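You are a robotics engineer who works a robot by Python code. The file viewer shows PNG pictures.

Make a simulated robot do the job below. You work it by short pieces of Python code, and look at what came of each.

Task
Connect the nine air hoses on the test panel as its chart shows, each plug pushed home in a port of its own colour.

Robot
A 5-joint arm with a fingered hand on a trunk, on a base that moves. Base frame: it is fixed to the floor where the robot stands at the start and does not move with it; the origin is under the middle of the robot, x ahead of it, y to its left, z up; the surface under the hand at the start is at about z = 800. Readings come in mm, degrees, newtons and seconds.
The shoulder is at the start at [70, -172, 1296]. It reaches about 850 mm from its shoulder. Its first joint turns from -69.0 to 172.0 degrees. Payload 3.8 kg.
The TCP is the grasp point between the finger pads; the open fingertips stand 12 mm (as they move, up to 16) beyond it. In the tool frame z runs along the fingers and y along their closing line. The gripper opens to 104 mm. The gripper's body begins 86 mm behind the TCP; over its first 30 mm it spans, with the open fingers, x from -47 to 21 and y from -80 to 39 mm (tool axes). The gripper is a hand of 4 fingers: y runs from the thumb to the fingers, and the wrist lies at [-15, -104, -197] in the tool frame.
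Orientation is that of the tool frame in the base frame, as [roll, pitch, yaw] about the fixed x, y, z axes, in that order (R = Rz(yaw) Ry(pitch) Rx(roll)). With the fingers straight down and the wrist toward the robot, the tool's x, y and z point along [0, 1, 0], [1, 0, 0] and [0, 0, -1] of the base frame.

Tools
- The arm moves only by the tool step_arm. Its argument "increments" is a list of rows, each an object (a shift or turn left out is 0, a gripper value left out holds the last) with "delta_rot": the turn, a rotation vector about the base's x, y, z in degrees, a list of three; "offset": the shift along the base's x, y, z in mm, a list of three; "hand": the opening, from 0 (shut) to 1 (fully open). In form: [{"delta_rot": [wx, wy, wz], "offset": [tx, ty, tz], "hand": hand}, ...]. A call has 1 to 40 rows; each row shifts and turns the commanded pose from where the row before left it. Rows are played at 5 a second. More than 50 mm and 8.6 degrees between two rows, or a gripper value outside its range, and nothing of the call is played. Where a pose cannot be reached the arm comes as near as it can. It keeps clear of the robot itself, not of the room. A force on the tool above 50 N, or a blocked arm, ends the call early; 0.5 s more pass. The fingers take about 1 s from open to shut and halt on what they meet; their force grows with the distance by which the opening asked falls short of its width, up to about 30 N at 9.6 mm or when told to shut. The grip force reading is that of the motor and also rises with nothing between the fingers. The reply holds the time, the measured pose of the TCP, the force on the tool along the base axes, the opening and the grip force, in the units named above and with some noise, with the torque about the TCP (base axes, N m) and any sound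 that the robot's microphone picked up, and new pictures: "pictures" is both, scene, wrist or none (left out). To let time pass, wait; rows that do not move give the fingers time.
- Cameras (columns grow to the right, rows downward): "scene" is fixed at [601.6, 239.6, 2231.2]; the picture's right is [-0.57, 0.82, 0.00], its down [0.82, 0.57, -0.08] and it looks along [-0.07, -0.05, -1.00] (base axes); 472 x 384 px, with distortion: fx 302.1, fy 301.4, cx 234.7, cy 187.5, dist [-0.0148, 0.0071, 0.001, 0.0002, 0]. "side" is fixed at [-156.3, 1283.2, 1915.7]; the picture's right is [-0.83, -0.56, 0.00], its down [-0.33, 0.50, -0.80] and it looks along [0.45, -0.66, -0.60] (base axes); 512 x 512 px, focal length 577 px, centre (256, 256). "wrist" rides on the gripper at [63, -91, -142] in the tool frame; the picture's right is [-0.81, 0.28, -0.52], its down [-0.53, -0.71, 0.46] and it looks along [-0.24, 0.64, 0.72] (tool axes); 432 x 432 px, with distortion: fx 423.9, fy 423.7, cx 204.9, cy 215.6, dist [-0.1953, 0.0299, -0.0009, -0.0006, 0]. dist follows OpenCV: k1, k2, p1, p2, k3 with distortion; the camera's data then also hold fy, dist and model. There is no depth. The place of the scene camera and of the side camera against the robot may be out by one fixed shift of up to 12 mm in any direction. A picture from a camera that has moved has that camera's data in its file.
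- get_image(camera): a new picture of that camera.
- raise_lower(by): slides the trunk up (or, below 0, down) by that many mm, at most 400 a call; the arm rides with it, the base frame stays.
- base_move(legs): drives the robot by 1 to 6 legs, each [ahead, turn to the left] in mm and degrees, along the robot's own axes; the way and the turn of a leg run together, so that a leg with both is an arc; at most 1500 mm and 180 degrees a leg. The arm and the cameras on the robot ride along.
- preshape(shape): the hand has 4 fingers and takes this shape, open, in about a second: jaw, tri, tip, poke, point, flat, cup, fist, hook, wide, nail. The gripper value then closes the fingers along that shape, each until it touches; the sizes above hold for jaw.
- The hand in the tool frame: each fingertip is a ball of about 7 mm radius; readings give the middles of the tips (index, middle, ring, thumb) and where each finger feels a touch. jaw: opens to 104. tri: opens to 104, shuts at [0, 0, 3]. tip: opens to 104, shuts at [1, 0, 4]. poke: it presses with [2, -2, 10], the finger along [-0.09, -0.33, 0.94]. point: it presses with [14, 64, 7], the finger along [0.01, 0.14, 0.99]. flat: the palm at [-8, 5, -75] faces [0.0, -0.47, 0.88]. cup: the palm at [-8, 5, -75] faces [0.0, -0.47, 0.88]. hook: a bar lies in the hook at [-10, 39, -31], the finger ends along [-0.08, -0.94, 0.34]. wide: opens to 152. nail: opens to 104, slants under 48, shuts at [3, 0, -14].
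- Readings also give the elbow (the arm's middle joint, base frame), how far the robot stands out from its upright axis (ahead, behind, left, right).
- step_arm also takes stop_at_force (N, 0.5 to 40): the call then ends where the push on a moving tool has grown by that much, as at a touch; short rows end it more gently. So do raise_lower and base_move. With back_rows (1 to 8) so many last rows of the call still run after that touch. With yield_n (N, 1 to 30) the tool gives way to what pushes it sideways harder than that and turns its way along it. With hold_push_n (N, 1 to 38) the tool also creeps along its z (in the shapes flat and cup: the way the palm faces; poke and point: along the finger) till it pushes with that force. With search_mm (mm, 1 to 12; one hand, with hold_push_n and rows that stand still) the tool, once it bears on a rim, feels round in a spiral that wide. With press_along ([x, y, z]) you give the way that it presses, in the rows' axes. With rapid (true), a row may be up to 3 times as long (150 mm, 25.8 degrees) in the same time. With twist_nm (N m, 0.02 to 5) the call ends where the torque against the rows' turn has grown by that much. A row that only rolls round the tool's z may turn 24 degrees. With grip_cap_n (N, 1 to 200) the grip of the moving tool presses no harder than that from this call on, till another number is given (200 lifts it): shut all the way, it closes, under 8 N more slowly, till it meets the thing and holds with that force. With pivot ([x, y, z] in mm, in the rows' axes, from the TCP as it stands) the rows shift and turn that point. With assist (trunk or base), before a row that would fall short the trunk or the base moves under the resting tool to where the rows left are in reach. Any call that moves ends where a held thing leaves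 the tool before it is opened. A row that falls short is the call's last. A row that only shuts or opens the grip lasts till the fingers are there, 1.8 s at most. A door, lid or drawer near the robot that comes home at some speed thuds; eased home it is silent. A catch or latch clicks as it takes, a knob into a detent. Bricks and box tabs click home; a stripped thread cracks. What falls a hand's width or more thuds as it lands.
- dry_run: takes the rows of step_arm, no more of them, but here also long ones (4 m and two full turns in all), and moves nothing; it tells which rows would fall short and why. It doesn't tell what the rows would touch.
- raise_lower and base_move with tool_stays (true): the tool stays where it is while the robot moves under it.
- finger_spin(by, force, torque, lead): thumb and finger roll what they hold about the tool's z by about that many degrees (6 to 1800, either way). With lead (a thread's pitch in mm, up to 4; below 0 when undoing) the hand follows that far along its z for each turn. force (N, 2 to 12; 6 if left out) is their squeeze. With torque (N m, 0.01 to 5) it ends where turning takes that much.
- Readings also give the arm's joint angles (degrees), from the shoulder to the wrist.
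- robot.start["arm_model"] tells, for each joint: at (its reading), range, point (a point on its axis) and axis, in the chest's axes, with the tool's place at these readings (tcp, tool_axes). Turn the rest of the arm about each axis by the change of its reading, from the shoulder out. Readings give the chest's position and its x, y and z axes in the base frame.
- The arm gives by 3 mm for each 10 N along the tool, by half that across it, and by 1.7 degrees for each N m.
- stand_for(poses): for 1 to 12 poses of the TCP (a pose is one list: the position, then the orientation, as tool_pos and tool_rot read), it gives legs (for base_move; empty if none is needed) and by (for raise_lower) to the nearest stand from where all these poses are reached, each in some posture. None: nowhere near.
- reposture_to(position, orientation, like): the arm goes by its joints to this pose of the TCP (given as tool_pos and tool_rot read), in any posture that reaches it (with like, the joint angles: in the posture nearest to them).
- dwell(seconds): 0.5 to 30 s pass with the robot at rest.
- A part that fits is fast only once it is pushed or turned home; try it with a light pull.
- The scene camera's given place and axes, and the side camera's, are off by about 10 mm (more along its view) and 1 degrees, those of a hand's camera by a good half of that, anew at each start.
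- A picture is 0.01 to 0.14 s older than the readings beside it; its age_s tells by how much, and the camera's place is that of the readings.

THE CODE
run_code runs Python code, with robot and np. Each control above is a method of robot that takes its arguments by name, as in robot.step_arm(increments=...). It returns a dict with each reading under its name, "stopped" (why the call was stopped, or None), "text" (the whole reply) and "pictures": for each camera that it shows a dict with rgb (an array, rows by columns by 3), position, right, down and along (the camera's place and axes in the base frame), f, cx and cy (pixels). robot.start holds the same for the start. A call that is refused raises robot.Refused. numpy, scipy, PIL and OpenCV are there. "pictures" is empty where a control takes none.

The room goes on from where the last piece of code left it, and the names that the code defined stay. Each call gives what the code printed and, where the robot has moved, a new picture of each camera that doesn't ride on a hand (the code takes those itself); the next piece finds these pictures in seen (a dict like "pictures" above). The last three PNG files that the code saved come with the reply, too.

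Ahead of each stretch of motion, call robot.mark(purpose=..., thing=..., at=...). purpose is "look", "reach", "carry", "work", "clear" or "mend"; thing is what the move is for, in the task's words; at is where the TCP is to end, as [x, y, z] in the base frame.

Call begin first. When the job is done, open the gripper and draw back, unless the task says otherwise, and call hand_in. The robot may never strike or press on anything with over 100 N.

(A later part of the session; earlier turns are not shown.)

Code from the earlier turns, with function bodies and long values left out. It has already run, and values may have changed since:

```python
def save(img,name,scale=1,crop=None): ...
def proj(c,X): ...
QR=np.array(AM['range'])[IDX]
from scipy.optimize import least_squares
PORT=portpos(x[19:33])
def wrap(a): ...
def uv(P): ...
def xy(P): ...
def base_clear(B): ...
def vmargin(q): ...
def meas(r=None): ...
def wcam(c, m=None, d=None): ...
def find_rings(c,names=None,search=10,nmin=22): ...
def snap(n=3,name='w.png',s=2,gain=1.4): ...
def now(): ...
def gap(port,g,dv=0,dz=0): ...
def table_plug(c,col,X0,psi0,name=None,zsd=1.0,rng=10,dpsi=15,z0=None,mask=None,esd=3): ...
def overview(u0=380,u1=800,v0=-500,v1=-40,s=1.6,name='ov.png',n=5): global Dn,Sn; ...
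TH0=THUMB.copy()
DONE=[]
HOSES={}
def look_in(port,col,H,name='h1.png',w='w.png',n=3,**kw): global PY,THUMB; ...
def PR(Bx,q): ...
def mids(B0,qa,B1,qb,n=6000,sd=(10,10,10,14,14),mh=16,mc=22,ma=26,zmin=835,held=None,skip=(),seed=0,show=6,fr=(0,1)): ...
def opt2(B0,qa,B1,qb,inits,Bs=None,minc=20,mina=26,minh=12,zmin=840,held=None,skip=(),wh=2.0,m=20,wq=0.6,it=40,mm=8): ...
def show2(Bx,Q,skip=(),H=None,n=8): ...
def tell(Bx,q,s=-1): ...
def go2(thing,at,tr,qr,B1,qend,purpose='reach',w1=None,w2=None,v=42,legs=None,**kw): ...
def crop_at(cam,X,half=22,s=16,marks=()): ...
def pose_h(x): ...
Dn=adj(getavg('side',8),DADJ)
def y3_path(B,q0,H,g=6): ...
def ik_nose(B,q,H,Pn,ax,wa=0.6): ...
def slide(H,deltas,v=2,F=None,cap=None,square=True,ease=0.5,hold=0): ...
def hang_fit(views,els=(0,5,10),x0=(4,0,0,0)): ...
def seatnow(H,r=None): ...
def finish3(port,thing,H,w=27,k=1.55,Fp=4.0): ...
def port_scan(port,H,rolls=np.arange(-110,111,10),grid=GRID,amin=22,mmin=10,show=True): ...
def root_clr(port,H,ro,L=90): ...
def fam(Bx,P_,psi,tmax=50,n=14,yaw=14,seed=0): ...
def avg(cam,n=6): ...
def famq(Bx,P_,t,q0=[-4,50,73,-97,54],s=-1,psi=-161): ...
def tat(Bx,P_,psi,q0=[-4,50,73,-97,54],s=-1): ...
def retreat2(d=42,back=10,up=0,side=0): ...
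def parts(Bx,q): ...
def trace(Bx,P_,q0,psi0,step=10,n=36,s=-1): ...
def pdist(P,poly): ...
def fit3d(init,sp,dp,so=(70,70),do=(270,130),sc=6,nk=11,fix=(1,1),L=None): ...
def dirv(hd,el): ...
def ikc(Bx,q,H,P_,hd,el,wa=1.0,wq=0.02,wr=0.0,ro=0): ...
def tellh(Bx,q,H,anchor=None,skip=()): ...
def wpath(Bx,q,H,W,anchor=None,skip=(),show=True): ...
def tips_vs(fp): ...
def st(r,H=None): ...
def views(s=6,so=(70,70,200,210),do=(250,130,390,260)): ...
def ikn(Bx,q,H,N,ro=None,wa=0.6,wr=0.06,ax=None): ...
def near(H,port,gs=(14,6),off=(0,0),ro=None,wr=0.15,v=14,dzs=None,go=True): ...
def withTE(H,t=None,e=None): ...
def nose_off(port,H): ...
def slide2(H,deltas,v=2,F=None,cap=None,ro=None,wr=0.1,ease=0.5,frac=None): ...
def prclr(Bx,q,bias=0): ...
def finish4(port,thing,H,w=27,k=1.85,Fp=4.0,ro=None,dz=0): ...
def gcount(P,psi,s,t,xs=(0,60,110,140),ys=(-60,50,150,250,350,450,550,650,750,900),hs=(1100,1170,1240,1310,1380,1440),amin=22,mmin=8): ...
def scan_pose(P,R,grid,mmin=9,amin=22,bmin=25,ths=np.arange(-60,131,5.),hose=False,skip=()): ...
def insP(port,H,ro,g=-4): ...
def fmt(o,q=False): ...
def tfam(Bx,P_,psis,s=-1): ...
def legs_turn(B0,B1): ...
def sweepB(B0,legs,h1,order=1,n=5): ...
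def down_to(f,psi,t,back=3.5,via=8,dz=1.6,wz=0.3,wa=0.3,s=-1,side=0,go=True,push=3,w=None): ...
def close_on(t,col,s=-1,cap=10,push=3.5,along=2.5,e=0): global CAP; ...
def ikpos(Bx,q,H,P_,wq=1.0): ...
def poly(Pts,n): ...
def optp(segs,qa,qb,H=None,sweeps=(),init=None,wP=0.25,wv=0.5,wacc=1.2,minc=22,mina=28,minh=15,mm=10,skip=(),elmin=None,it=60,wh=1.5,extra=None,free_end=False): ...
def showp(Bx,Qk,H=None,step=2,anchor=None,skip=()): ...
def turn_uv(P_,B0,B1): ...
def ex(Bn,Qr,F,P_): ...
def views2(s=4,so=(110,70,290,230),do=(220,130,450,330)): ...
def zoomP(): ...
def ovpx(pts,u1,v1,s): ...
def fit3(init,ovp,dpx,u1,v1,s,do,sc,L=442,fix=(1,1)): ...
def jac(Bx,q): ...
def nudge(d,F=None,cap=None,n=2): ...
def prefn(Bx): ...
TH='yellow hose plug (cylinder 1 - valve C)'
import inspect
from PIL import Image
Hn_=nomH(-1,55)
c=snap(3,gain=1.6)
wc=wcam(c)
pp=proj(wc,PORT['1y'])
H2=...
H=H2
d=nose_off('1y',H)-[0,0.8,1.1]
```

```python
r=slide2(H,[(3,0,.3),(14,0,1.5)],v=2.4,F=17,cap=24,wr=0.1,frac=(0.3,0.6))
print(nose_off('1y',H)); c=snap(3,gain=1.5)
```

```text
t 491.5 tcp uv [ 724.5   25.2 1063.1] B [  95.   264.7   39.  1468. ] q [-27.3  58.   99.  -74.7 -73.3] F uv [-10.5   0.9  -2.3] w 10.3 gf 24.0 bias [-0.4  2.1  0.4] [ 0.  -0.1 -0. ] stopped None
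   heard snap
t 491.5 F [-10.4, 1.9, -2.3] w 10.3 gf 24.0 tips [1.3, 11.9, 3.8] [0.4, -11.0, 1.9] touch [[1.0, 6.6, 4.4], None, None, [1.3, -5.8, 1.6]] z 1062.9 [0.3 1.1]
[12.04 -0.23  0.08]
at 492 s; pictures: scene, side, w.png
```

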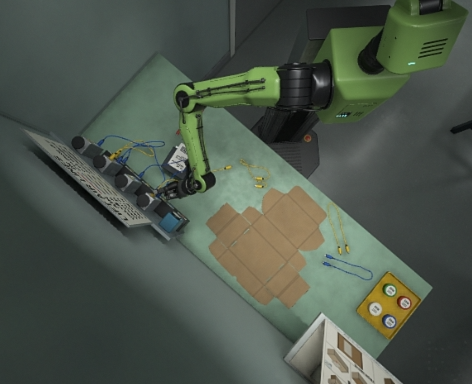

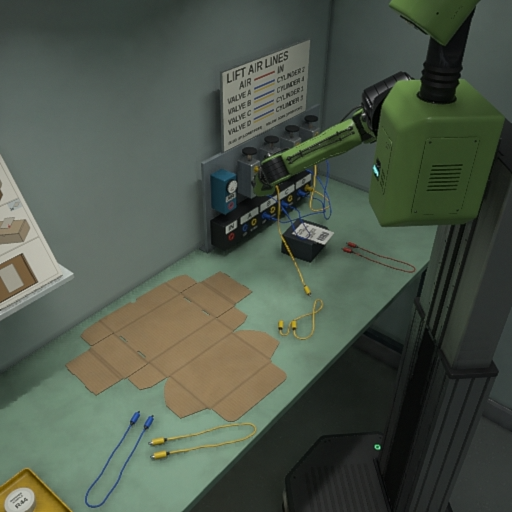

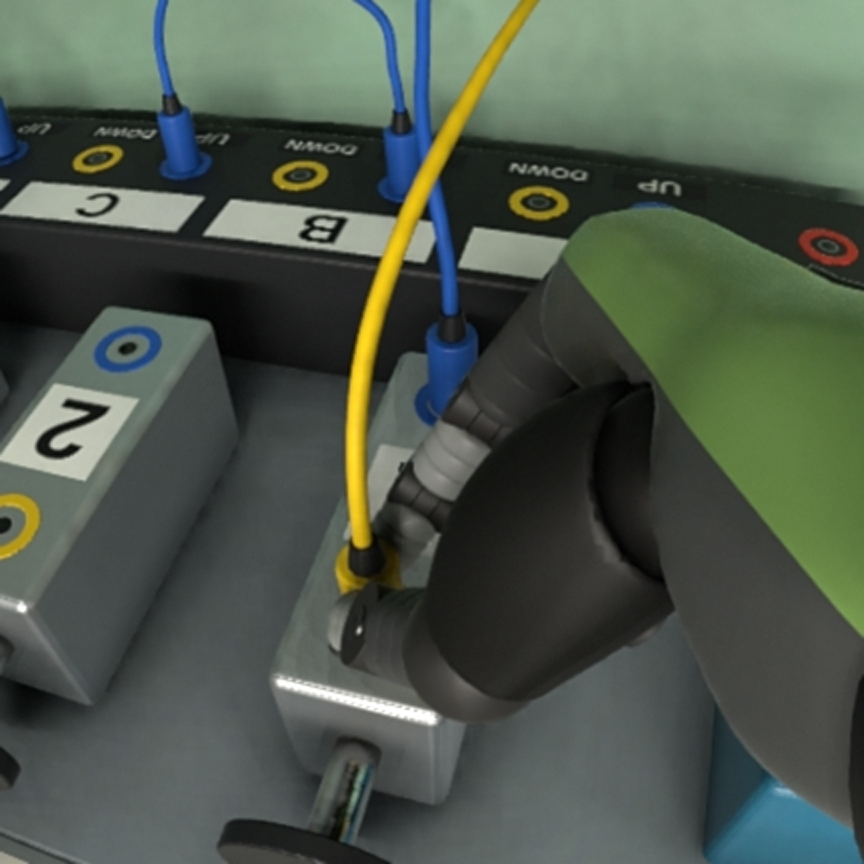

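```python
ok=finish4('1y',TH,H,Fp=4.5); print(ok,DONE)
views2()
```

```text
t 492.5 tcp uv [ 724.2   25.4 1063.4] B [  96.1  265.2   39.  1468.5] q [-28.3  58.5 100.  -75.  -72.4] F uv [ 1.7 -0.9 -1.4] w 9.5 gf 17.3 bias [ 1.6  1.  -1.1] [ 0.1  0.  -0.1] stopped None
   heard None
t 492.5 F [1.6, -1.1, -1.4] w 9.5 gf 17.3 tips [1.3, 11.9, 3.8] [-0.6, -11.1, 2.5] touch [[0.9, 7.6, 3.6], None, None, [0.3, -6.3, 3.1]] z 1063.7 [ 0.3 -0. ]
t 493.2 tcp uv [ 723.8   25.2 1063.4] B [  96.5  265.1   39.  1468.5] q [-28.5  58.6 100.2 -75.1 -72.2] F uv [ 3.2 -0.4 -1.5] w 9.4 gf 24.3 bias [ 1.7  0.9 -1.3] [ 0.1  0.1 -0.1] stopped None
   heard None
t 493.2 F [3.1, -0.7, -1.5] w 9.4 gf 24.3 tips [1.3, 11.9, 3.8] [-0.6, -11.1, 2.5] touch [[1.5, 7.1, 4.6], None, None, [0.6, -6.5, 2.9]] z 1063.8 [ 0.9 -0. ]
pull 3.2
1y depth, dv, dz, angles (array([11.2, -0.3,  0.4, -0.5, -1.5]), array([0.8, 0.2, 0.4, 0.5, 0.8]), 77, 78)
True ['Db', '3b', 'Dy', '4b', '3y', 'Bb', '1b', 'Cb', '1y']
at 495 s; pictures: scene, side, h1.png, sd.png, sc.png
```

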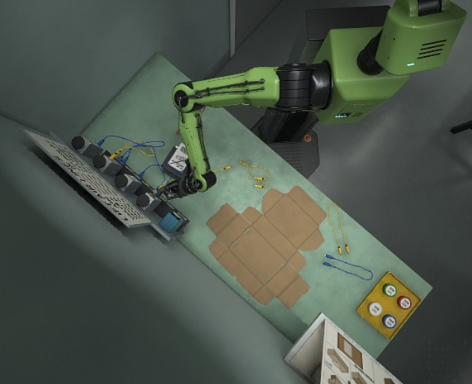

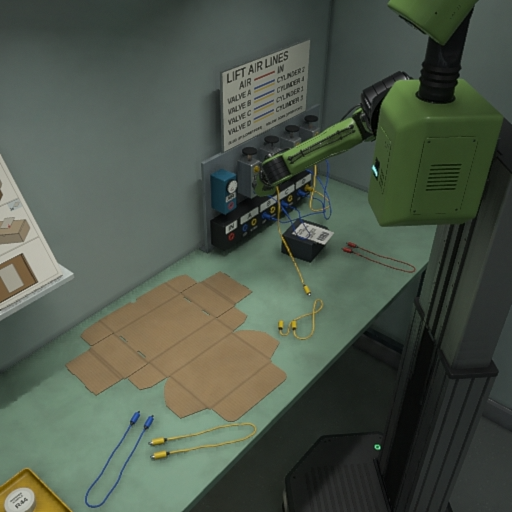

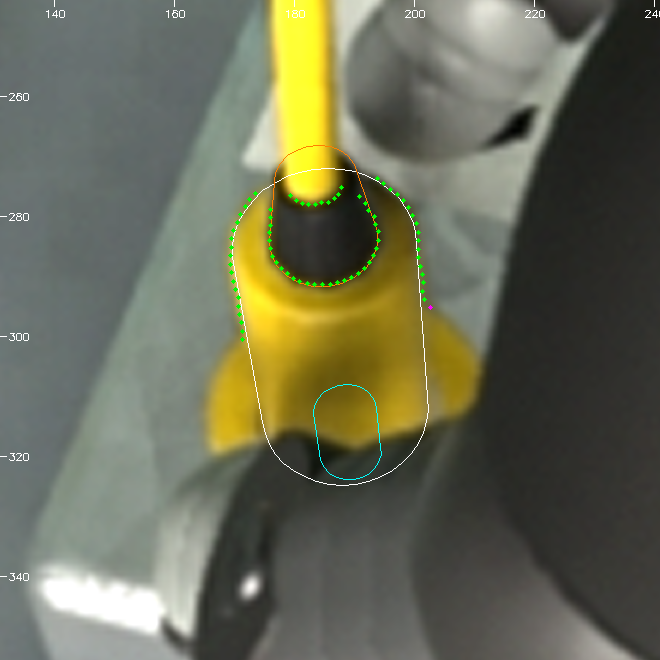

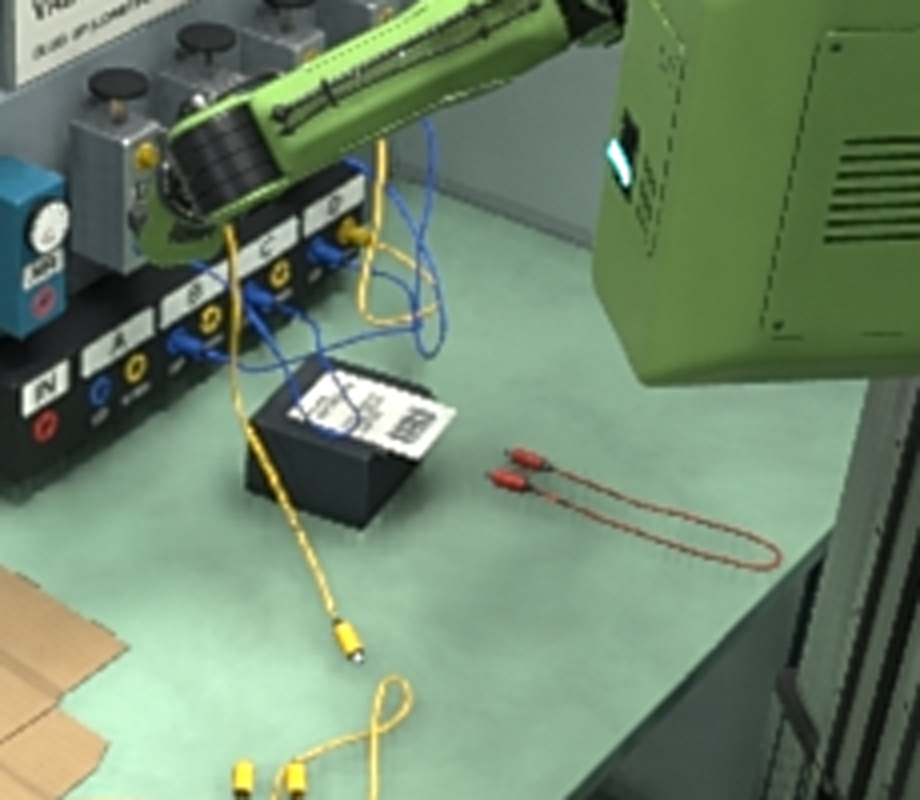

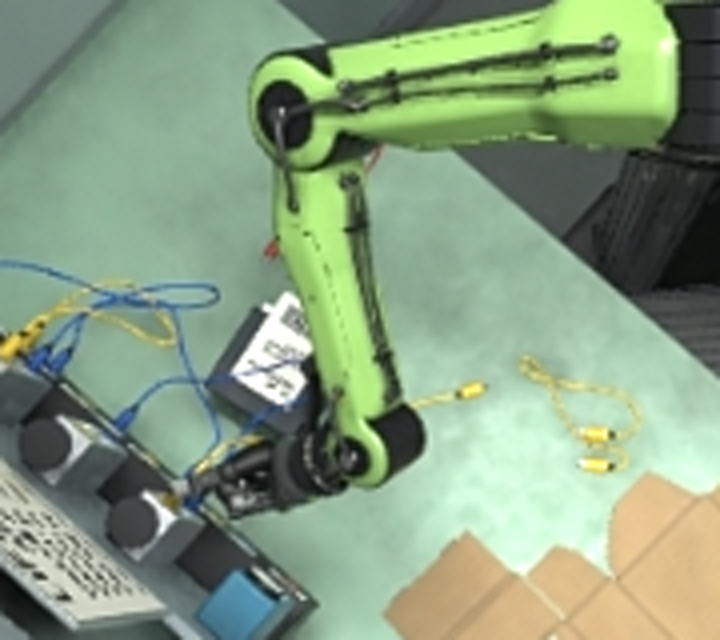

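```python
import types
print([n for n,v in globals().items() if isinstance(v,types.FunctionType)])
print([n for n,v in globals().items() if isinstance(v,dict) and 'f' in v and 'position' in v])
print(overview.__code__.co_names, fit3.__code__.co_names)
o=overview(300,760,-150,350,2)
save(np.array(Image.open('ov.png')),'ov2.png') 
```

```text
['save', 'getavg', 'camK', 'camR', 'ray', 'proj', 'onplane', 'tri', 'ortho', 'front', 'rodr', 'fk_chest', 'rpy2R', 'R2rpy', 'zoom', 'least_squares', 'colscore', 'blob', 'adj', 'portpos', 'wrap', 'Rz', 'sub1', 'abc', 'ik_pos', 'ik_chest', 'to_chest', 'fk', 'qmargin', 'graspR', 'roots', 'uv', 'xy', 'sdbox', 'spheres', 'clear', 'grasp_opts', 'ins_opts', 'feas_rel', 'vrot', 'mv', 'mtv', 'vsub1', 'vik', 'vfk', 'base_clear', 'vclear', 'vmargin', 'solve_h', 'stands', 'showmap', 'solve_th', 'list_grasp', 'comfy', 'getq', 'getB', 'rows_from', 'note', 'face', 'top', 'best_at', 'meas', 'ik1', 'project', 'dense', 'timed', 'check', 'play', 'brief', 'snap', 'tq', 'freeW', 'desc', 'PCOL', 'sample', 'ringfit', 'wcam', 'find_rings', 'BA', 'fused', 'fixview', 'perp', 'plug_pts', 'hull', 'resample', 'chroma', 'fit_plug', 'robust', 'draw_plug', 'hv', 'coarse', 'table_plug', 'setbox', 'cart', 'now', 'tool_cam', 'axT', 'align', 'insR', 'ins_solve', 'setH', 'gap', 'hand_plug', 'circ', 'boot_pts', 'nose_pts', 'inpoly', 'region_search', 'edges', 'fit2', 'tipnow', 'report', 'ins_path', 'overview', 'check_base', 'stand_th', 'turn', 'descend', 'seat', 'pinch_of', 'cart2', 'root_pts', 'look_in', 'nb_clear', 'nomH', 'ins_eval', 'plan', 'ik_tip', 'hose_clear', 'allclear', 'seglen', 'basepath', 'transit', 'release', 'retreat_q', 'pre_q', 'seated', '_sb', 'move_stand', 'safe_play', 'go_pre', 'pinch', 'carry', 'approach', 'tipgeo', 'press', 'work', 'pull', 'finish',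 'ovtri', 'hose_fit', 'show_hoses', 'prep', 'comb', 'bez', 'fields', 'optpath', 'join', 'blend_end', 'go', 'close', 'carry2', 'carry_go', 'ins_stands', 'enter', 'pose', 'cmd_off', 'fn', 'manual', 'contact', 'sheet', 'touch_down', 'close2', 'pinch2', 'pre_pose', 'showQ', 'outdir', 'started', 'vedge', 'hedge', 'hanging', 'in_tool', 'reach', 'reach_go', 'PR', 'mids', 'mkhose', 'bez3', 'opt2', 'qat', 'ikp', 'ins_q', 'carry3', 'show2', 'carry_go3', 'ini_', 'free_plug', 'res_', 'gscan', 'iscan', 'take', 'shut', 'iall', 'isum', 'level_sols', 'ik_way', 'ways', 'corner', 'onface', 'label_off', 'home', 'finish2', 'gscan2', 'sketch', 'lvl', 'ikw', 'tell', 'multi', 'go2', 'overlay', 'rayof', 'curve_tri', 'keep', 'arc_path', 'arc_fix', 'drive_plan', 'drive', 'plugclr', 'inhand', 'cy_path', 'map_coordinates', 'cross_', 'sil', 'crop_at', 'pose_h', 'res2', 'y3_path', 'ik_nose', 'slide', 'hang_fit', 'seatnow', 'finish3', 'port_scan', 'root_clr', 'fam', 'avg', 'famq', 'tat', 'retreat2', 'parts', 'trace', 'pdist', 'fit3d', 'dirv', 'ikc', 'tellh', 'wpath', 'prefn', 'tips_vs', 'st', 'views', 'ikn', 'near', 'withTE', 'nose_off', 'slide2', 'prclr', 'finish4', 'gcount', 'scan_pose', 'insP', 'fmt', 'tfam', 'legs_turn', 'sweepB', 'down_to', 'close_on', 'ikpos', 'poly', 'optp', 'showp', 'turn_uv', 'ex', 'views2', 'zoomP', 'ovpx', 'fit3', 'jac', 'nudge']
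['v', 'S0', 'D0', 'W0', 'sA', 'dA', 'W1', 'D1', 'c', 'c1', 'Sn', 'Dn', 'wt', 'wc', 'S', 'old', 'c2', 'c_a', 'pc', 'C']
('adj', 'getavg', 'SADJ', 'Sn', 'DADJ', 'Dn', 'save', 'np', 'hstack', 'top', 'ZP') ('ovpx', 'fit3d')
at 495 s; pictures: ov.png, ov2.png
```

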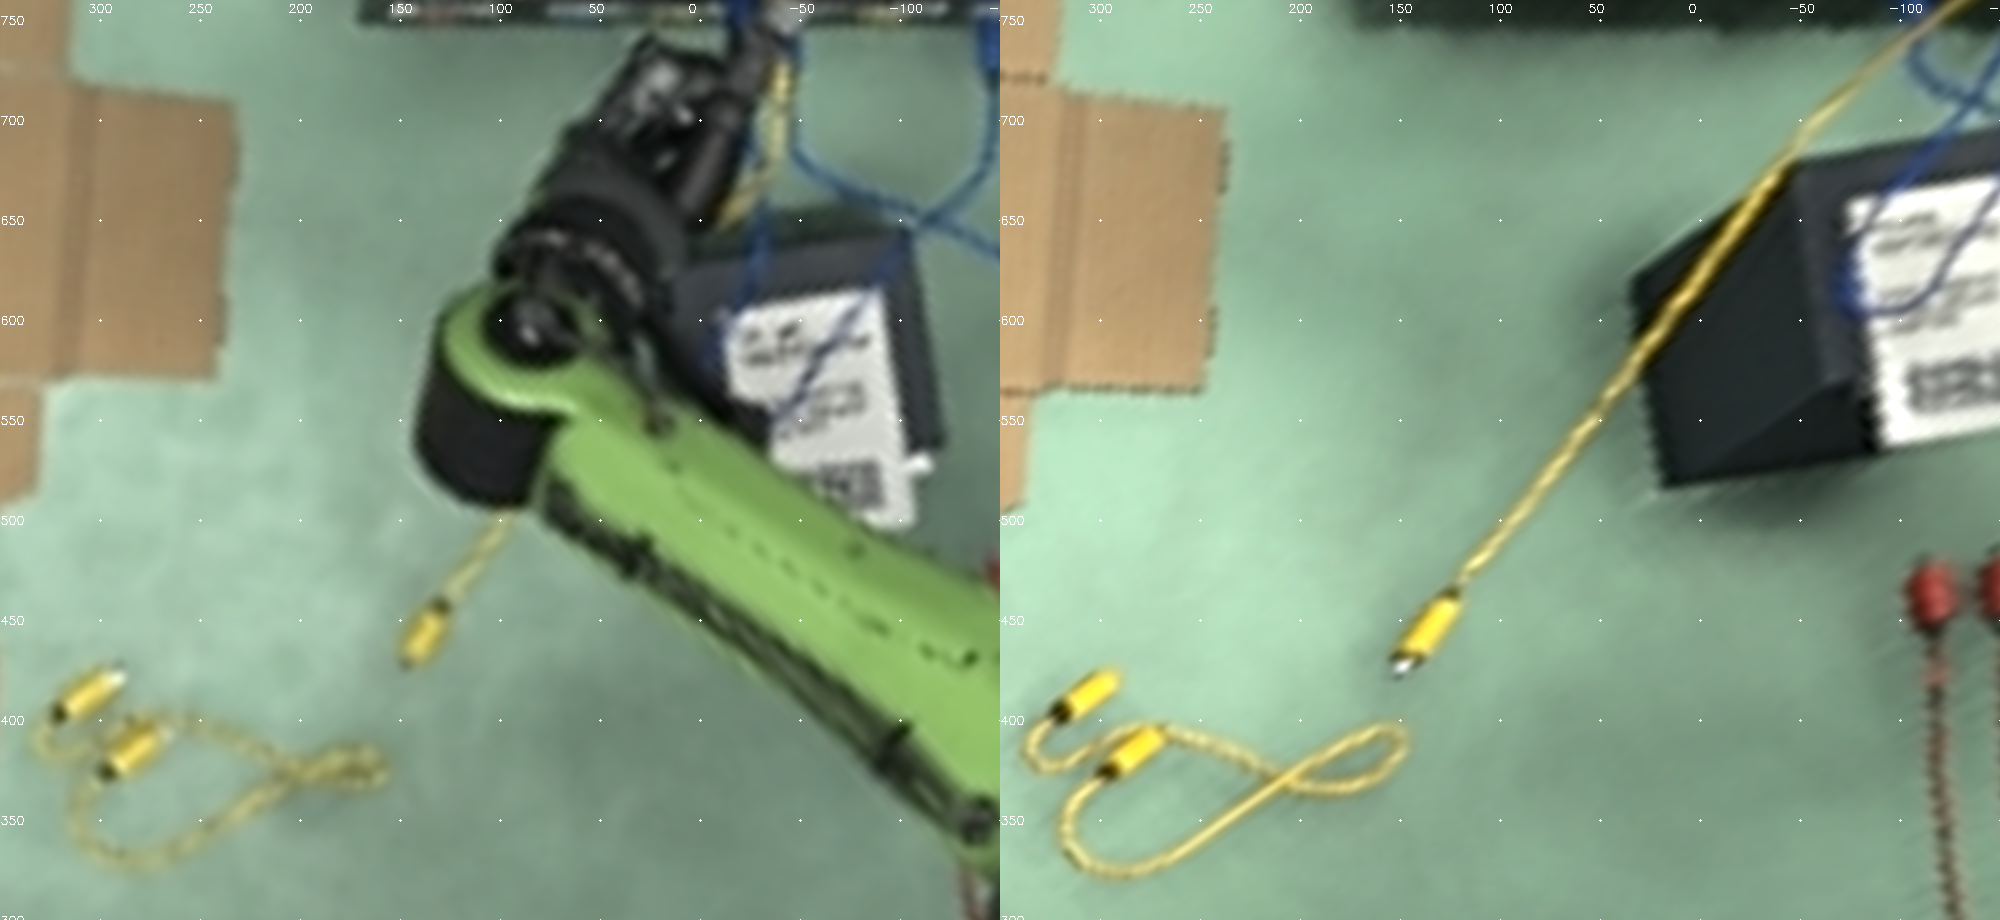

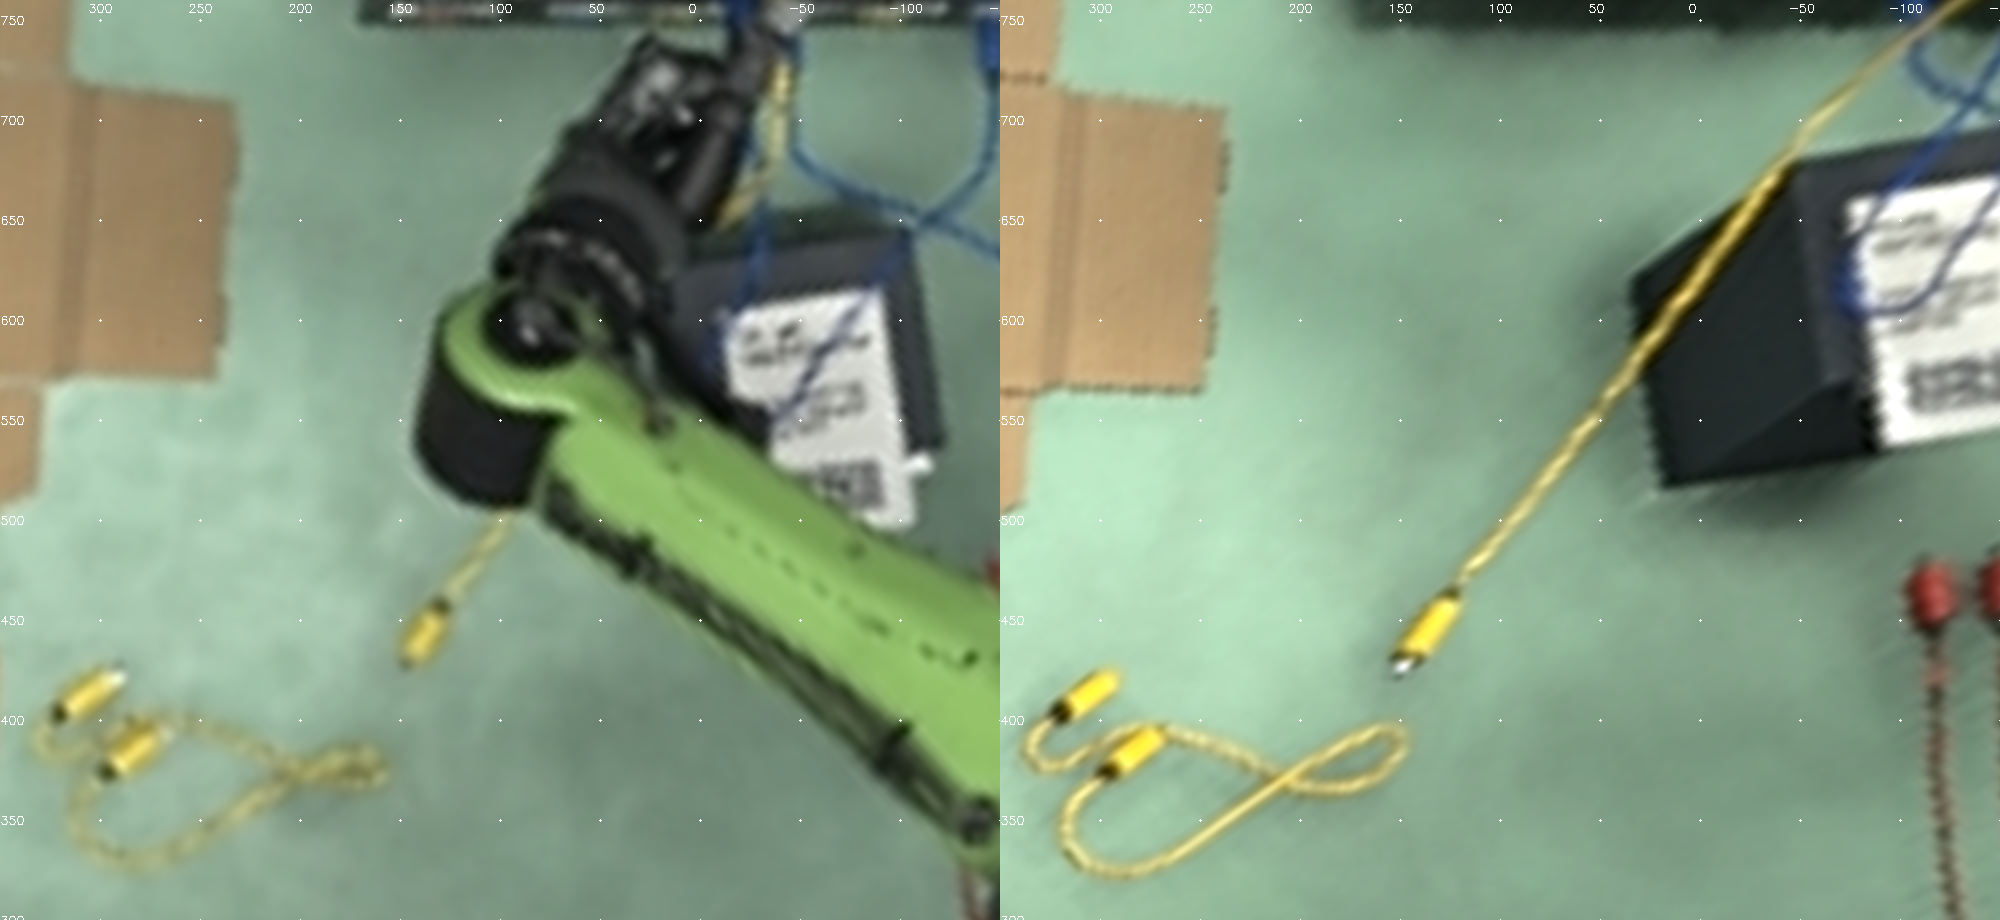

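```python
def fam_at(Bx,P_,t,qi,s=-1,wz=1.0,psi=None,wpsi=0.02):
    def res_(x):
        p,R=PR(Bx,x); d=np.array(desc_(R,s)); return np.r_[uv(p)-P_,(d[1]-t)*1.0,d[2]*wz,0 if psi is None else wrap(d[0]-psi)*wpsi]
    return least_squares(res_,np.clip(qi,QR[:,0]+7,QR[:,1]-7),bounds=(QR[:,0]+6,QR[:,1]-6)).x
def desc_(R,s):
    y=R[:,1]; a=np.cross(y,[0,0,1.]); a/=np.linalg.norm(a)
    if s*(a@R[:,0])<0: a=-a
    return [np.degrees(np.arctan2(a[1],a[0])),np.degrees(np.arctan2(a@R[:,2],s*(a@R[:,0]))),np.degrees(np.arcsin(y[2]))]
Pt=np.array([446,135,811.])
for th in (15,25,32,39):
  for h in (1400,1440,1469):
    Bx=np.array([96.6,265.4,th,h])
    for t in (36,45):
        q=fam_at(Bx,Pt,t,np.array([23,17,14,-96,98.]),psi=145); print(th,h,t,tell(Bx,q),round(float(vmargin(q[None])[0])), round(float(np.min(base_clear(Bx[None]))) if False else 0))
```

```text
15 1400 36 [448. 135. 809.] q [  39.   11.    8. -108.  118.] hd/t/roll [142.4  44.6   8.1] {'table_hand': 21, 'printer_hand': 43} [-2, 70, 66] 6 0
15 1400 45 [447. 135. 810.] q [  39.   12.    8. -108.  110.] hd/t/roll [146.6  49.3   3.3] {'table_hand': 19, 'printer_hand': 39} [1, 69, 63] 6 0
15 1440 36 [447. 135. 810.] q [  25.   10.   32. -109.  117.] hd/t/roll [146.4  38.1   1.5] {'table_hand': 22, 'printer_hand': 46} [1, 94, 69] 6 0
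15 1440 45 [446. 135. 811.] q [  35.   11.   12. -100.  110.] hd/t/roll [148.3  43.8  -0.9] {'table_hand': 20, 'printer_hand': 41} [3, 88, 65] 10 0
15 1469 36 [446. 135. 811.] q [ 33.  10.  12. -94. 119.] hd/t/roll [144.7  35.8  -0.2] {'table_hand': 23, 'printer_hand': 47} [3, 98, 70] 10 0
15 1469 45 [445. 135. 812.] q [ 33.  10.  12. -93. 111.] hd/t/roll [149.5  39.7  -4.1] {'table_hand': 21, 'printer_hand': 43} [3, 97, 66] 10 0
25 1400 36 [449. 135. 807.] q [  35.   16.    8. -109.  112.] hd/t/roll [152.6  48.6  10.6] {'table_hand': 18, 'printer_hand': 51} [-4, 70, 70] 6 0
25 1400 45 [448. 135. 809.] q [  35.   17.    8. -109.  104.] hd/t/roll [156.2  53.1   6.1] {'table_hand': 17, 'printer_hand': 48} [-1, 68, 69] 6 0
25 1440 36 [448. 135. 808.] q [  22.   15.   30. -109.  111.] hd/t/roll [158.   42.4   4.6] {'table_hand': 20, 'printer_hand': 54} [-1, 101, 72] 6 0
25 1440 45 [446. 135. 810.] q [  22.   15.   30. -109.  104.] hd/t/roll [162.   46.2   0.7] {'table_hand': 19, 'printer_hand': 52} [2, 99, 70] 6 0
25 1469 36 [446. 135. 811.] q [  15.   14.   41. -105.  112.] hd/t/roll [161.  36.   0.] {'table_hand': 23, 'printer_hand': 55} [3, 120, 74] 10 0
25 1469 45 [446. 135. 811.] q [ 29.  15.  13. -94. 105.] hd/t/roll [160.5  43.3  -1.3] {'table_hand': 20, 'printer_hand': 50} [3, 104, 69] 11 0
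32 1400 36 [450. 135. 806.] q [  31.   19.    8. -109.  107.] hd/t/roll [160.1  51.5  12.3] {'table_hand': 8, 'printer_hand': 59} [-6, 68, 76] 6 0
32 1400 45 [448. 135. 808.] q [  31.   20.    8. -109.  101.] hd/t/roll [163.3  55.8   8. ] {'table_hand': 6, 'printer_hand': 57} [-2, 68, 76] 6 0
32 1440 36 [448. 135. 809.] q [  29.   18.    8. -100.  109.] hd/t/roll [161.3  45.6   8.6] {'table_hand': 21, 'printer_hand': 60} [-2, 93, 76] 6 0
32 1440 45 [447. 135. 810.] q [ 29.  18.   8. -99. 102.] hd/t/roll [165.5  50.1   3.8] {'table_hand': 18, 'printer_hand': 58} [0, 93, 75] 6 0
32 1469 36 [446. 135. 811.] q [   7.   17.   51. -106.  108.] hd/t/roll [172.6  36.    0. ] {'table_hand': 23} [3, 133, 80] 9 0
32 1469 45 [446. 135. 811.] q [  18.   17.   28. -101.  101.] hd/t/roll [171.2  45.    0. ] {'table_hand': 20} [3, 114, 77] 14 0
39 1400 36 [450. 135. 806.] q [  28.   22.    8. -109.  105.] hd/t/roll [167.4  54.1  14.9] {'table_hand': -4, 'table_arm': 53} [-7, 55, 85] 6 0
39 1400 45 [449. 135. 808.] q [  28.   22.    8. -108.   97.] hd/t/roll [170.6  58.7   9.9] {'table_hand': -6, 'table_arm': 54} [-6, 56, 85] 6 0
39 1440 36 [448. 135. 808.] q [  26.   20.    8. -100.  106.] hd/t/roll [169.1  48.2  10.8] {'table_hand': 18} [-4, 81, 84] 6 0
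39 1440 45 [447. 135. 809.] q [ 26.  21.   8. -99.  99.] hd/t/roll [173.1  52.8   5.8] {'table_hand': 17} [-1, 82, 84] 6 0
39 1469 36 [448. 135. 809.] q [ 24.  19.   8. -93. 107.] hd/t/roll [170.8  44.1   7.3] {'table_hand': 21} [-2, 99, 83] 6 0
39 1469 45 [447. 135. 810.] q [ 24.  20.   8. -92.  99.] hd/t/roll [175.1  48.5   2.6] {'table_hand': 19} [1, 100, 83] 6 0
at 495 s; pictures: none, as the robot has not moved
```

```python
pts=np.array([(712,21,1063),(690,21,1060),(660,21,1035),(635,30,985),(605,45,925),(560,68,870),(505,98,833),(457,129,815)],float)
print([ (np.array(proj(Dn,xy(p)))-[220,130]).round(1)*4 for p in pts])
print(type(HOSES['b3']),np.shape(HOSES['b3']),HOSES['b3'][:2])
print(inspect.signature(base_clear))
for th in (18,22,25):
    for h in (1220,1260,1290):
        Bx=np.array([96.6,265.4,th,h])
        for g in (20,-10):
            qb=ikn(Bx,np.array([-35,70,40,60,-5.]),Hn_,gap('Cy',g),-15,wr=0.03); print(th,h,g,tellh(Bx,qb,Hn_), round(float(vmargin(qb[None])[0])), base_clear(Bx))
```

```text
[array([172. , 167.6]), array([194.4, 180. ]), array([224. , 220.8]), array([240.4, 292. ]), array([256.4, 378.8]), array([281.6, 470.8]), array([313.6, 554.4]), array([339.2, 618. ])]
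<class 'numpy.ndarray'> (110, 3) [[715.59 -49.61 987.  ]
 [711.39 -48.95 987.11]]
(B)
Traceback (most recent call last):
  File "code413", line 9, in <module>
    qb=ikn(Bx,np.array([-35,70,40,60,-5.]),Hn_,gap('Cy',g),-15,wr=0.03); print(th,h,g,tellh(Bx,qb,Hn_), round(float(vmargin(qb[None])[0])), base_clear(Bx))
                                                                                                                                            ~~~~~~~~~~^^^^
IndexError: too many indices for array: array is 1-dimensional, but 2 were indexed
at 495 s; pictures: none, as the robot has not moved
```

```python
pts=np.array([(712,21,1063),(690,21,1060),(657,21,1035),(637,32,985),(617,52,925),(567,72,870),(508,100,833),(457,129,815)],float)
HOSES['y2']=np.array([xy(p) for p in poly(pts,90)])
for th in (18,22,25):
    for h in (1220,1260,1290):
        Bx=np.array([96.6,265.4,th,h])
        for g in (20,-10):
            qb=ikn(Bx,np.array([-35,70,40,60,-5.]),Hn_,gap('Cy',g),-15,wr=0.03); print(th,h,g,tellh(Bx,qb,Hn_), round(float(vmargin(qb[None])[0])), np.round(base_clear(Bx[None])))
for th in (18,22,25):
    Bx=np.array([96.6,265.4,th,1469])
    q=fam_at(Bx,Pt,38,np.array([15,14,41,-105,112.]),psi=145); print(th,tell(Bx,q),round(float(vmargin(q[None])[0])),parts(Bx,q))
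```

```text
18 1220 20 [ 701. -172.  870.] hd 0 el -0 roll -2 q [-33.  79.  54.  52.   0.] [20, 149, -18] {} 33 [145.]
18 1220 -10 [ 731. -172.  870.] hd -0 el 0 roll -21 q [-40.  87.  64.  32.  -5.] [-10, 119, -19] {'manifold_hand': 19} 26 [145.]
18 1260 20 [ 701. -172.  870.] hd -0 el 0 roll -22 q [-41.  82.  67.  29. -11.] [20, 149, -18] {} 25 [145.]
18 1260 -10 [ 732. -169.  865.] hd -7 el 13 roll -26 q [-29.  71.  71.  12. -26.] [-10, 96, -15] {'manifold_hand': 20, 'printer_hand': 19} 37 [145.]
18 1290 20 [ 701. -170.  867.] hd -5 el 10 roll -30 q [-33.  70.  72.  11. -29.] [20, 104, -17] {'printer_hand': 20} 33 [145.]
18 1290 -10 [ 731. -172.  870.] hd -0 el 0 roll -88 q [  -7.   50.   78.  -48. -103.] [-10, 53, -11] {'table_hand': 27, 'manifold_hand': 19, 'printer_hand': 7} 59 [145.]
22 1220 20 [ 701. -172.  870.] hd 0 el -0 roll 7 q [-28.  73.  40.  67.   4.] [20, 135, -7] {} 38 [135.]
22 1220 -10 [ 731. -172.  870.] hd 0 el -0 roll -7 q [-34.  79.  49.  51.  -0.] [-10, 121, -16] {'manifold_hand': 19} 32 [135.]
22 1260 20 [ 701. -172.  870.] hd 0 el -0 roll -7 q [-35.  74.  50.  51.  -5.] [20, 150, -13] {} 31 [135.]
22 1260 -10 [ 731. -172.  870.] hd -0 el 0 roll -26 q [-42.  82.  63.  27. -11.] [-10, 119, -19] {'manifold_hand': 19} 24 [135.]
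22 1290 20 [ 701. -172.  870.] hd -0 el 0 roll -22 q [-41.  76.  61.  31. -14.] [20, 149, -19] {} 25 [135.]
22 1290 -10 [ 731. -170.  866.] hd -4 el 10 roll -33 q [-33.  70.  67.  11. -30.] [-10, 102, -9] {'manifold_hand': 20, 'printer_hand': 21} 33 [135.]
25 1220 20 [ 701. -172.  870.] hd 0 el -0 roll 11 q [-26.  71.  30.  75.   6.] [20, 127, -6] {} 28 [128.]
25 1220 -10 [ 731. -172.  870.] hd 0 el -0 roll -1 q [-31.  75.  39.  61.   2.] [-10, 119, -8] {'manifold_hand': 19} 35 [128.]
25 1260 20 [ 701. -172.  870.] hd 0 el -0 roll -1 q [-32.  71.  40.  61.  -3.] [20, 149, -16] {} 34 [128.]
25 1260 -10 [ 731. -172.  870.] hd -0 el 0 roll -15 q [-38.  76.  50.  44.  -7.] [-10, 120, -20] {'manifold_hand': 19} 28 [128.]
25 1290 20 [ 701. -172.  870.] hd 0 el -0 roll -12 q [-37.  71.  48.  47. -10.] [20, 151, -7] {} 29 [128.]
25 1290 -10 [ 731. -172.  870.] hd -0 el 0 roll -37 q [-45.  80.  66.  15. -18.] [-10, 120, -17] {'manifold_hand': 19, 'printer_hand': 29} 21 [128.]
18 [446. 135. 811.] q [ 32.  11.  12. -94. 115.] hd/t/roll [149.2  37.8  -0.2] {'table_hand': 22, 'printer_hand': 47} [3, 99, 10] 10 {'x': array([ 0.72, -0.33, -0.61]), 'y': array([-0.42, -0.91, -0.  ]), 'z': array([-0.55,  0.26, -0.79]), 'cam': array([610., 158., 888.]), 'wrist': array([590., 182., 979.])}
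22 [446. 135. 811.] q [  22.   13.   29. -102.  112.] hd/t/roll [156.2  38.    0. ] {'table_hand': 22, 'printer_hand': 50} [3, 107, 8] 13 {'x': array([ 0.75, -0.25, -0.62]), 'y': array([-0.31, -0.95,  0.  ]), 'z': array([-0.59,  0.19, -0.79]), 'cam': array([606., 178., 887.]), 'wrist': array([584., 199., 979.])}
25 [446. 135. 811.] q [  18.   14.   36. -104.  110.] hd/t/roll [161.1  38.    0. ] {'table_hand': 22, 'printer_hand': 54} [3, 116, 7] 11 {'x': array([ 0.77, -0.18, -0.62]), 'y': array([-0.23, -0.97,  0.  ]), 'z': array([-0.6 ,  0.14, -0.79]), 'cam': array([602., 192., 887.]), 'wrist': array([578., 211., 979.])}
at 495 s; pictures: none, as the robot has not moved
```

```python
B,q0,pin,R0,bias=now(); B0=B.copy(); B1=np.array([B[0],B[1],22,B[3]])
qr=retreat2(42,10,0,6)
for q in qr: print(tell(B,q))
qg=fam_at(B1,Pt,38,np.array([22,13,29,-102,112.]),psi=145)
Rg=PR(B1,qg)[1]
qpre=fam_at(B1,Pt+[6,2,27],38,qg,psi=145); print(tell(B1,qpre),round(float(vmargin(qpre[None])[0])))
ms=mids(B0,qr[-1],B1,qpre,n=5000,sd=(14,12,16,14,16),mh=25,fr=(0.2,0.9))
```

```text
[ 709.   31. 1066.] q [-30.  58. 104. -78. -71.] hd/t/roll [ 46.4   3.2 -88.1] {'air_hand': 52, 'gauge_hand': 44, 'cyl1_hand': 52} [25, 152, 7]
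[ 693.   42. 1066.] q [-31.  57. 107. -81. -71.] hd/t/roll [ 47.1   2.5 -87. ] {'gauge_hand': 51} [41, 166, 13]
[ 680.   52. 1067.] q [-31.  56. 110. -83. -71.] hd/t/roll [ 47.    2.8 -85.9] {'gauge_hand': 60} [54, 178, 21]
[453. 137. 837.] q [  22.   14.   34. -109.  111.] hd/t/roll [156.3  40.4   1.5] {'table_hand': 48, 'printer_hand': 55} [28, 90, 15] 6
590 free
[-20.  43. 110. -89. -17.] [ 620.  106. 1009.] [ 547.  -48. 1009.] 748
[-14.  39. 104. -95. -29.] [ 619.  100. 1003.] [ 544.  -53. 1003.] 749
[ -6.  24.  94. -99.  13.] [534. 197. 918.] [492.  65. 918.] 749
[ -8.  24.  98. -95. -28.] [552. 191. 931.] [506.  53. 931.] 749
[  -5.   28.   93. -104.    2.] [551. 157. 942.] [495.  21. 942.] 750
[-13.  37. 107. -98. -12.] [593. 129. 996.] [528. -18. 996.] 750
at 495 s; pictures: none, as the robot has not moved
```

```python
qpre=fam_at(B1,Pt+[4,2,25],39.5,qg,psi=145); print(tell(B1,qpre),round(float(vmargin(qpre[None])[0])))
legs=[[0,22-B0[2]]]; sw=sweepB(B0,legs,B1[3])
inits=[[m] for m in ms[[2,4]]]+[[np.array([5,20,65,-104,55.])],[np.array([-10,35,100,-98,-10.]),np.array([8,20,60,-104,60.]),np.array([16,16,45,-106,90.])]]
tr=opt2(B0,qr[-1],B1,qpre,inits,Bs=sw,minh=22,mm=7)
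show2(B0,tr['Q1']); show2(B1,tr['Q2'])
```

```text
[450. 137. 835.] q [  21.   13.   35. -109.  110.] hd/t/roll [157.2  40.8   0.7] {'table_hand': 46, 'printer_hand': 55} [27, 93, 14] 6
cost 1771 order 0 mid q [  -4.   29.   92. -103.   10.] sweep hand 49 arm 131 hoses 27
hand [54. 62. 65. 70. 76. 81. 85. 94.] min 54 arm min 160 hoses [21. 35. 47. 59. 73. 83. 85. 85.] min 21 margin 12
    [[680, 52, 1067], [663, 67, 1049], [647, 83, 1032], [631, 99, 1014], [615, 114, 997], [598, 130, 980], [581, 146, 963], [564, 163, 945]]
hand [49. 34. 24. 29. 28. 30. 33. 27.] min 24 arm min 86 hoses [27. 24. 22. 22. 22. 22. 18. 14.] min 14 margin 6
    [[510, 24, 945], [501, 43, 929], [493, 60, 911], [486, 76, 893], [479, 91, 875], [471, 106, 859], [462, 121, 845], [450, 137, 835]]
at 495 s; pictures: none, as the robot has not moved
```

```python
tr=opt2(B0,qr[-1],B1,qpre,inits,Bs=sw,minh=40,minc=45,mm=7,wh=3)
show2(B0,tr['Q1']); show2(B1,tr['Q2'])
for q in tr['Q2'][::14]: print(tell(B1,q))
```

```text
cost 1824 order 0 mid q [  -2.   27.   93. -106.    9.] sweep hand 54 arm 137 hoses 38
hand [ 54.  62.  67.  72.  80.  88.  95. 104.] min 54 arm min 171 hoses [21. 38. 52. 67. 83. 85. 85. 85.] min 21 margin 9
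    [[680, 52, 1067], [662, 70, 1050], [645, 88, 1033], [628, 105, 1017], [611, 123, 1000], [593, 142, 984], [576, 160, 967], [557, 180, 950]]
hand [54. 47. 45. 47. 42. 40. 33. 27.] min 27 arm min 87 hoses [38. 40. 36. 33. 23. 20. 16. 14.] min 14 margin 6
    [[508, 41, 950], [499, 65, 934], [491, 83, 916], [484, 96, 897], [477, 106, 877], [469, 116, 859], [460, 126, 845], [450, 137, 835]]
[508.  41. 950.] q [  -2.   27.   93. -106.    9.] hd/t/roll [-105.5   40.   -40.2] {} [54, 139, 38]
[499.  65. 934.] q [  -0.   25.   90. -107.   20.] hd/t/roll [-116.1   38.3  -38. ] {} [47, 131, 40]
[491.  83. 916.] q [   2.   22.   84. -108.   32.] hd/t/roll [-128.8   38.9  -36.3] {'printer_hand': 56} [45, 118, 36]
[484.  96. 897.] q [   5.   20.   76. -109.   44.] hd/t/roll [-143.2   41.3  -33.8] {'printer_hand': 47} [47, 105, 33]
[477. 106. 877.] q [   8.   19.   67. -109.   57.] hd/t/roll [-158.4   44.2  -29.4] {'printer_hand': 42} [42, 96, 23]
[469. 116. 859.] q [  12.   17.   57. -109.   72.] hd/t/roll [-173.5   46.2  -22.3] {'table_hand': 56, 'printer_hand': 40} [40, 89, 20]
[460. 126. 845.] q [  16.   15.   46. -109.   89.] hd/t/roll [172.2  45.7 -12.4] {'table_hand': 47, 'printer_hand': 43} [33, 88, 16]
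[451. 136. 836.] q [  21.   14.   36. -109.  108.] hd/t/roll [158.2  41.3  -0.2] {'table_hand': 46, 'printer_hand': 53} [27, 92, 14]
at 495 s; pictures: none, as the robot has not moved
```

```python
at=PR(B1,qg)[0]
def qend(Bn): return fam_at(Bn,Pt+[4,2,25],39.5,qpre,psi=145)
go2(TH,at,tr,qr,B1,qend,w1=28,w2=28,legs=legs)
c=snap(3,gain=1.5)
f=table_plug(c,'y',xy([443,137,810]),141,'h1.png',mask=TH0+[-6,22],esd=15,rng=10,dpsi=15,zsd=3)
print(uv(f['X']),f['x'],f['sd'],f['n'],f['rms'])
```

```text
path clr hand 7 arm 138 plugs/hoses -1 margin 9 [[724, 22, 1066], [667, 64, 1055], [634, 99, 1023], [596, 138, 986], [557, 180, 950]]
landed [  96.6  265.4   21.9 1469.6] wanted [  97.   265.6   22.  1469.6]
  path clr hand 23 arm 88 plugs/hoses 18 margin 6 [[507, 40, 950], [492, 79, 921], [480, 101, 885], [465, 119, 853], [450, 137, 835]]
t 503.5 tcp uv [452.2 137.8 837.4] B [  97.1  266.    21.9 1469.6] q [  21.2   13.3   35.1 -109.   110. ] F uv [ 0.3 -1.1  0.3] w 26.7 gf 0.1 bias [-0.6 -0.2 -1. ] [-0.1 -0.   0.1] stopped None
on bench [444.64 140.59 809.72] [145.09 -10.3 ] sd [2.15 0.33 1.25 0.68 0.44] 119 119 0.28
[444.64 140.59 809.72] [456.31  96.18 809.72 145.09 -10.3 ] [2.15 0.33 1.25 0.68 0.44] 119 0.27626847207052946
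at 503 s; pictures: scene, side, w.png, h1.png
```

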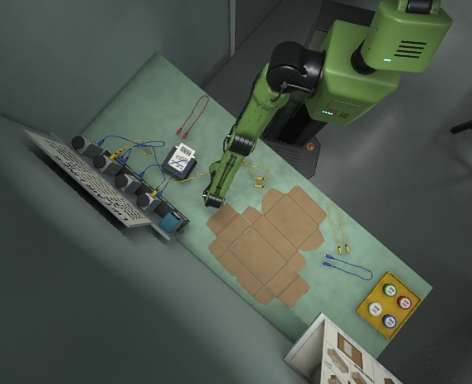

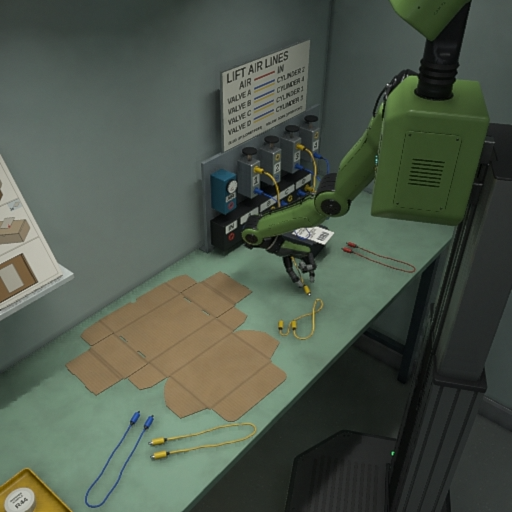

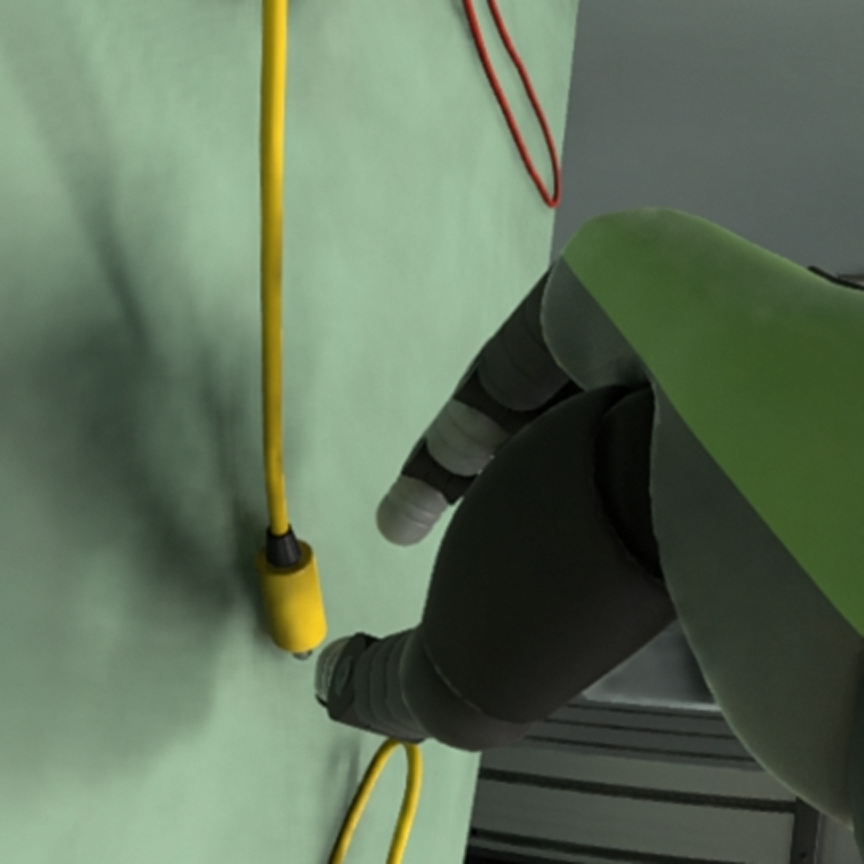

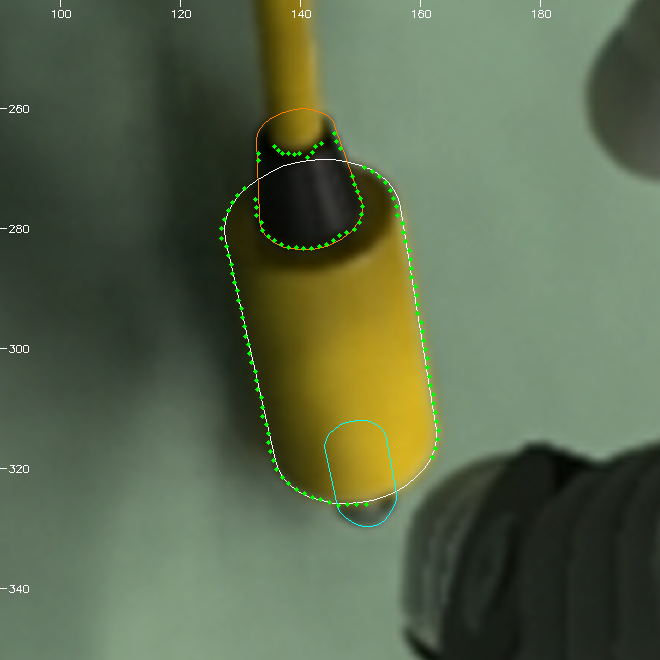

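```python
down_to(f,152,45,back=4,wz=0.3,wa=0.1,go=False)
down_to(f,152,45,back=4,wz=0.3,wa=0.1)
c=snap(2,gain=1.5)
```

```text
via [449. 139. 817.] q [ 32.  13.   9. -94. 111.] hd/t/roll [154.1  40.7   0.2] {'table_hand': 28, 'printer_hand': 51} [9, 95, 4]
end [449. 139. 809.] q [ 32.  13.   9. -92. 113.] hd/t/roll [153.6  38.8   0.1] {'table_hand': 20, 'printer_hand': 51} [1, 101, 5]
via [449. 139. 817.] q [ 32.  13.   9. -94. 111.] hd/t/roll [154.1  40.7   0.2] {'table_hand': 28, 'printer_hand': 51} [9, 95, 4]
end [449. 139. 809.] q [ 32.  13.   9. -92. 113.] hd/t/roll [153.6  38.8   0.1] {'table_hand': 20, 'printer_hand': 51} [1, 101, 5]
None [0.0, 0.1, 1.1] [[2.9, 22.8, 12.1], None, None, None] z 808.8
t 506.4 F [-0.5, 0.6, 4.6] w 27.5 gf 0.1 tips [0.4, 21.1, 5.3] [0.3, -22.2, 2.9] touch [[3.0, 22.8, 11.2], None, None, [2.9, -25.0, 11.9]] z 808.2 None
index/thumb along [-5.  0.] across [ 21.2 -21.9] z [806.9 808.8]
at 506 s; pictures: scene, side, w.png
```

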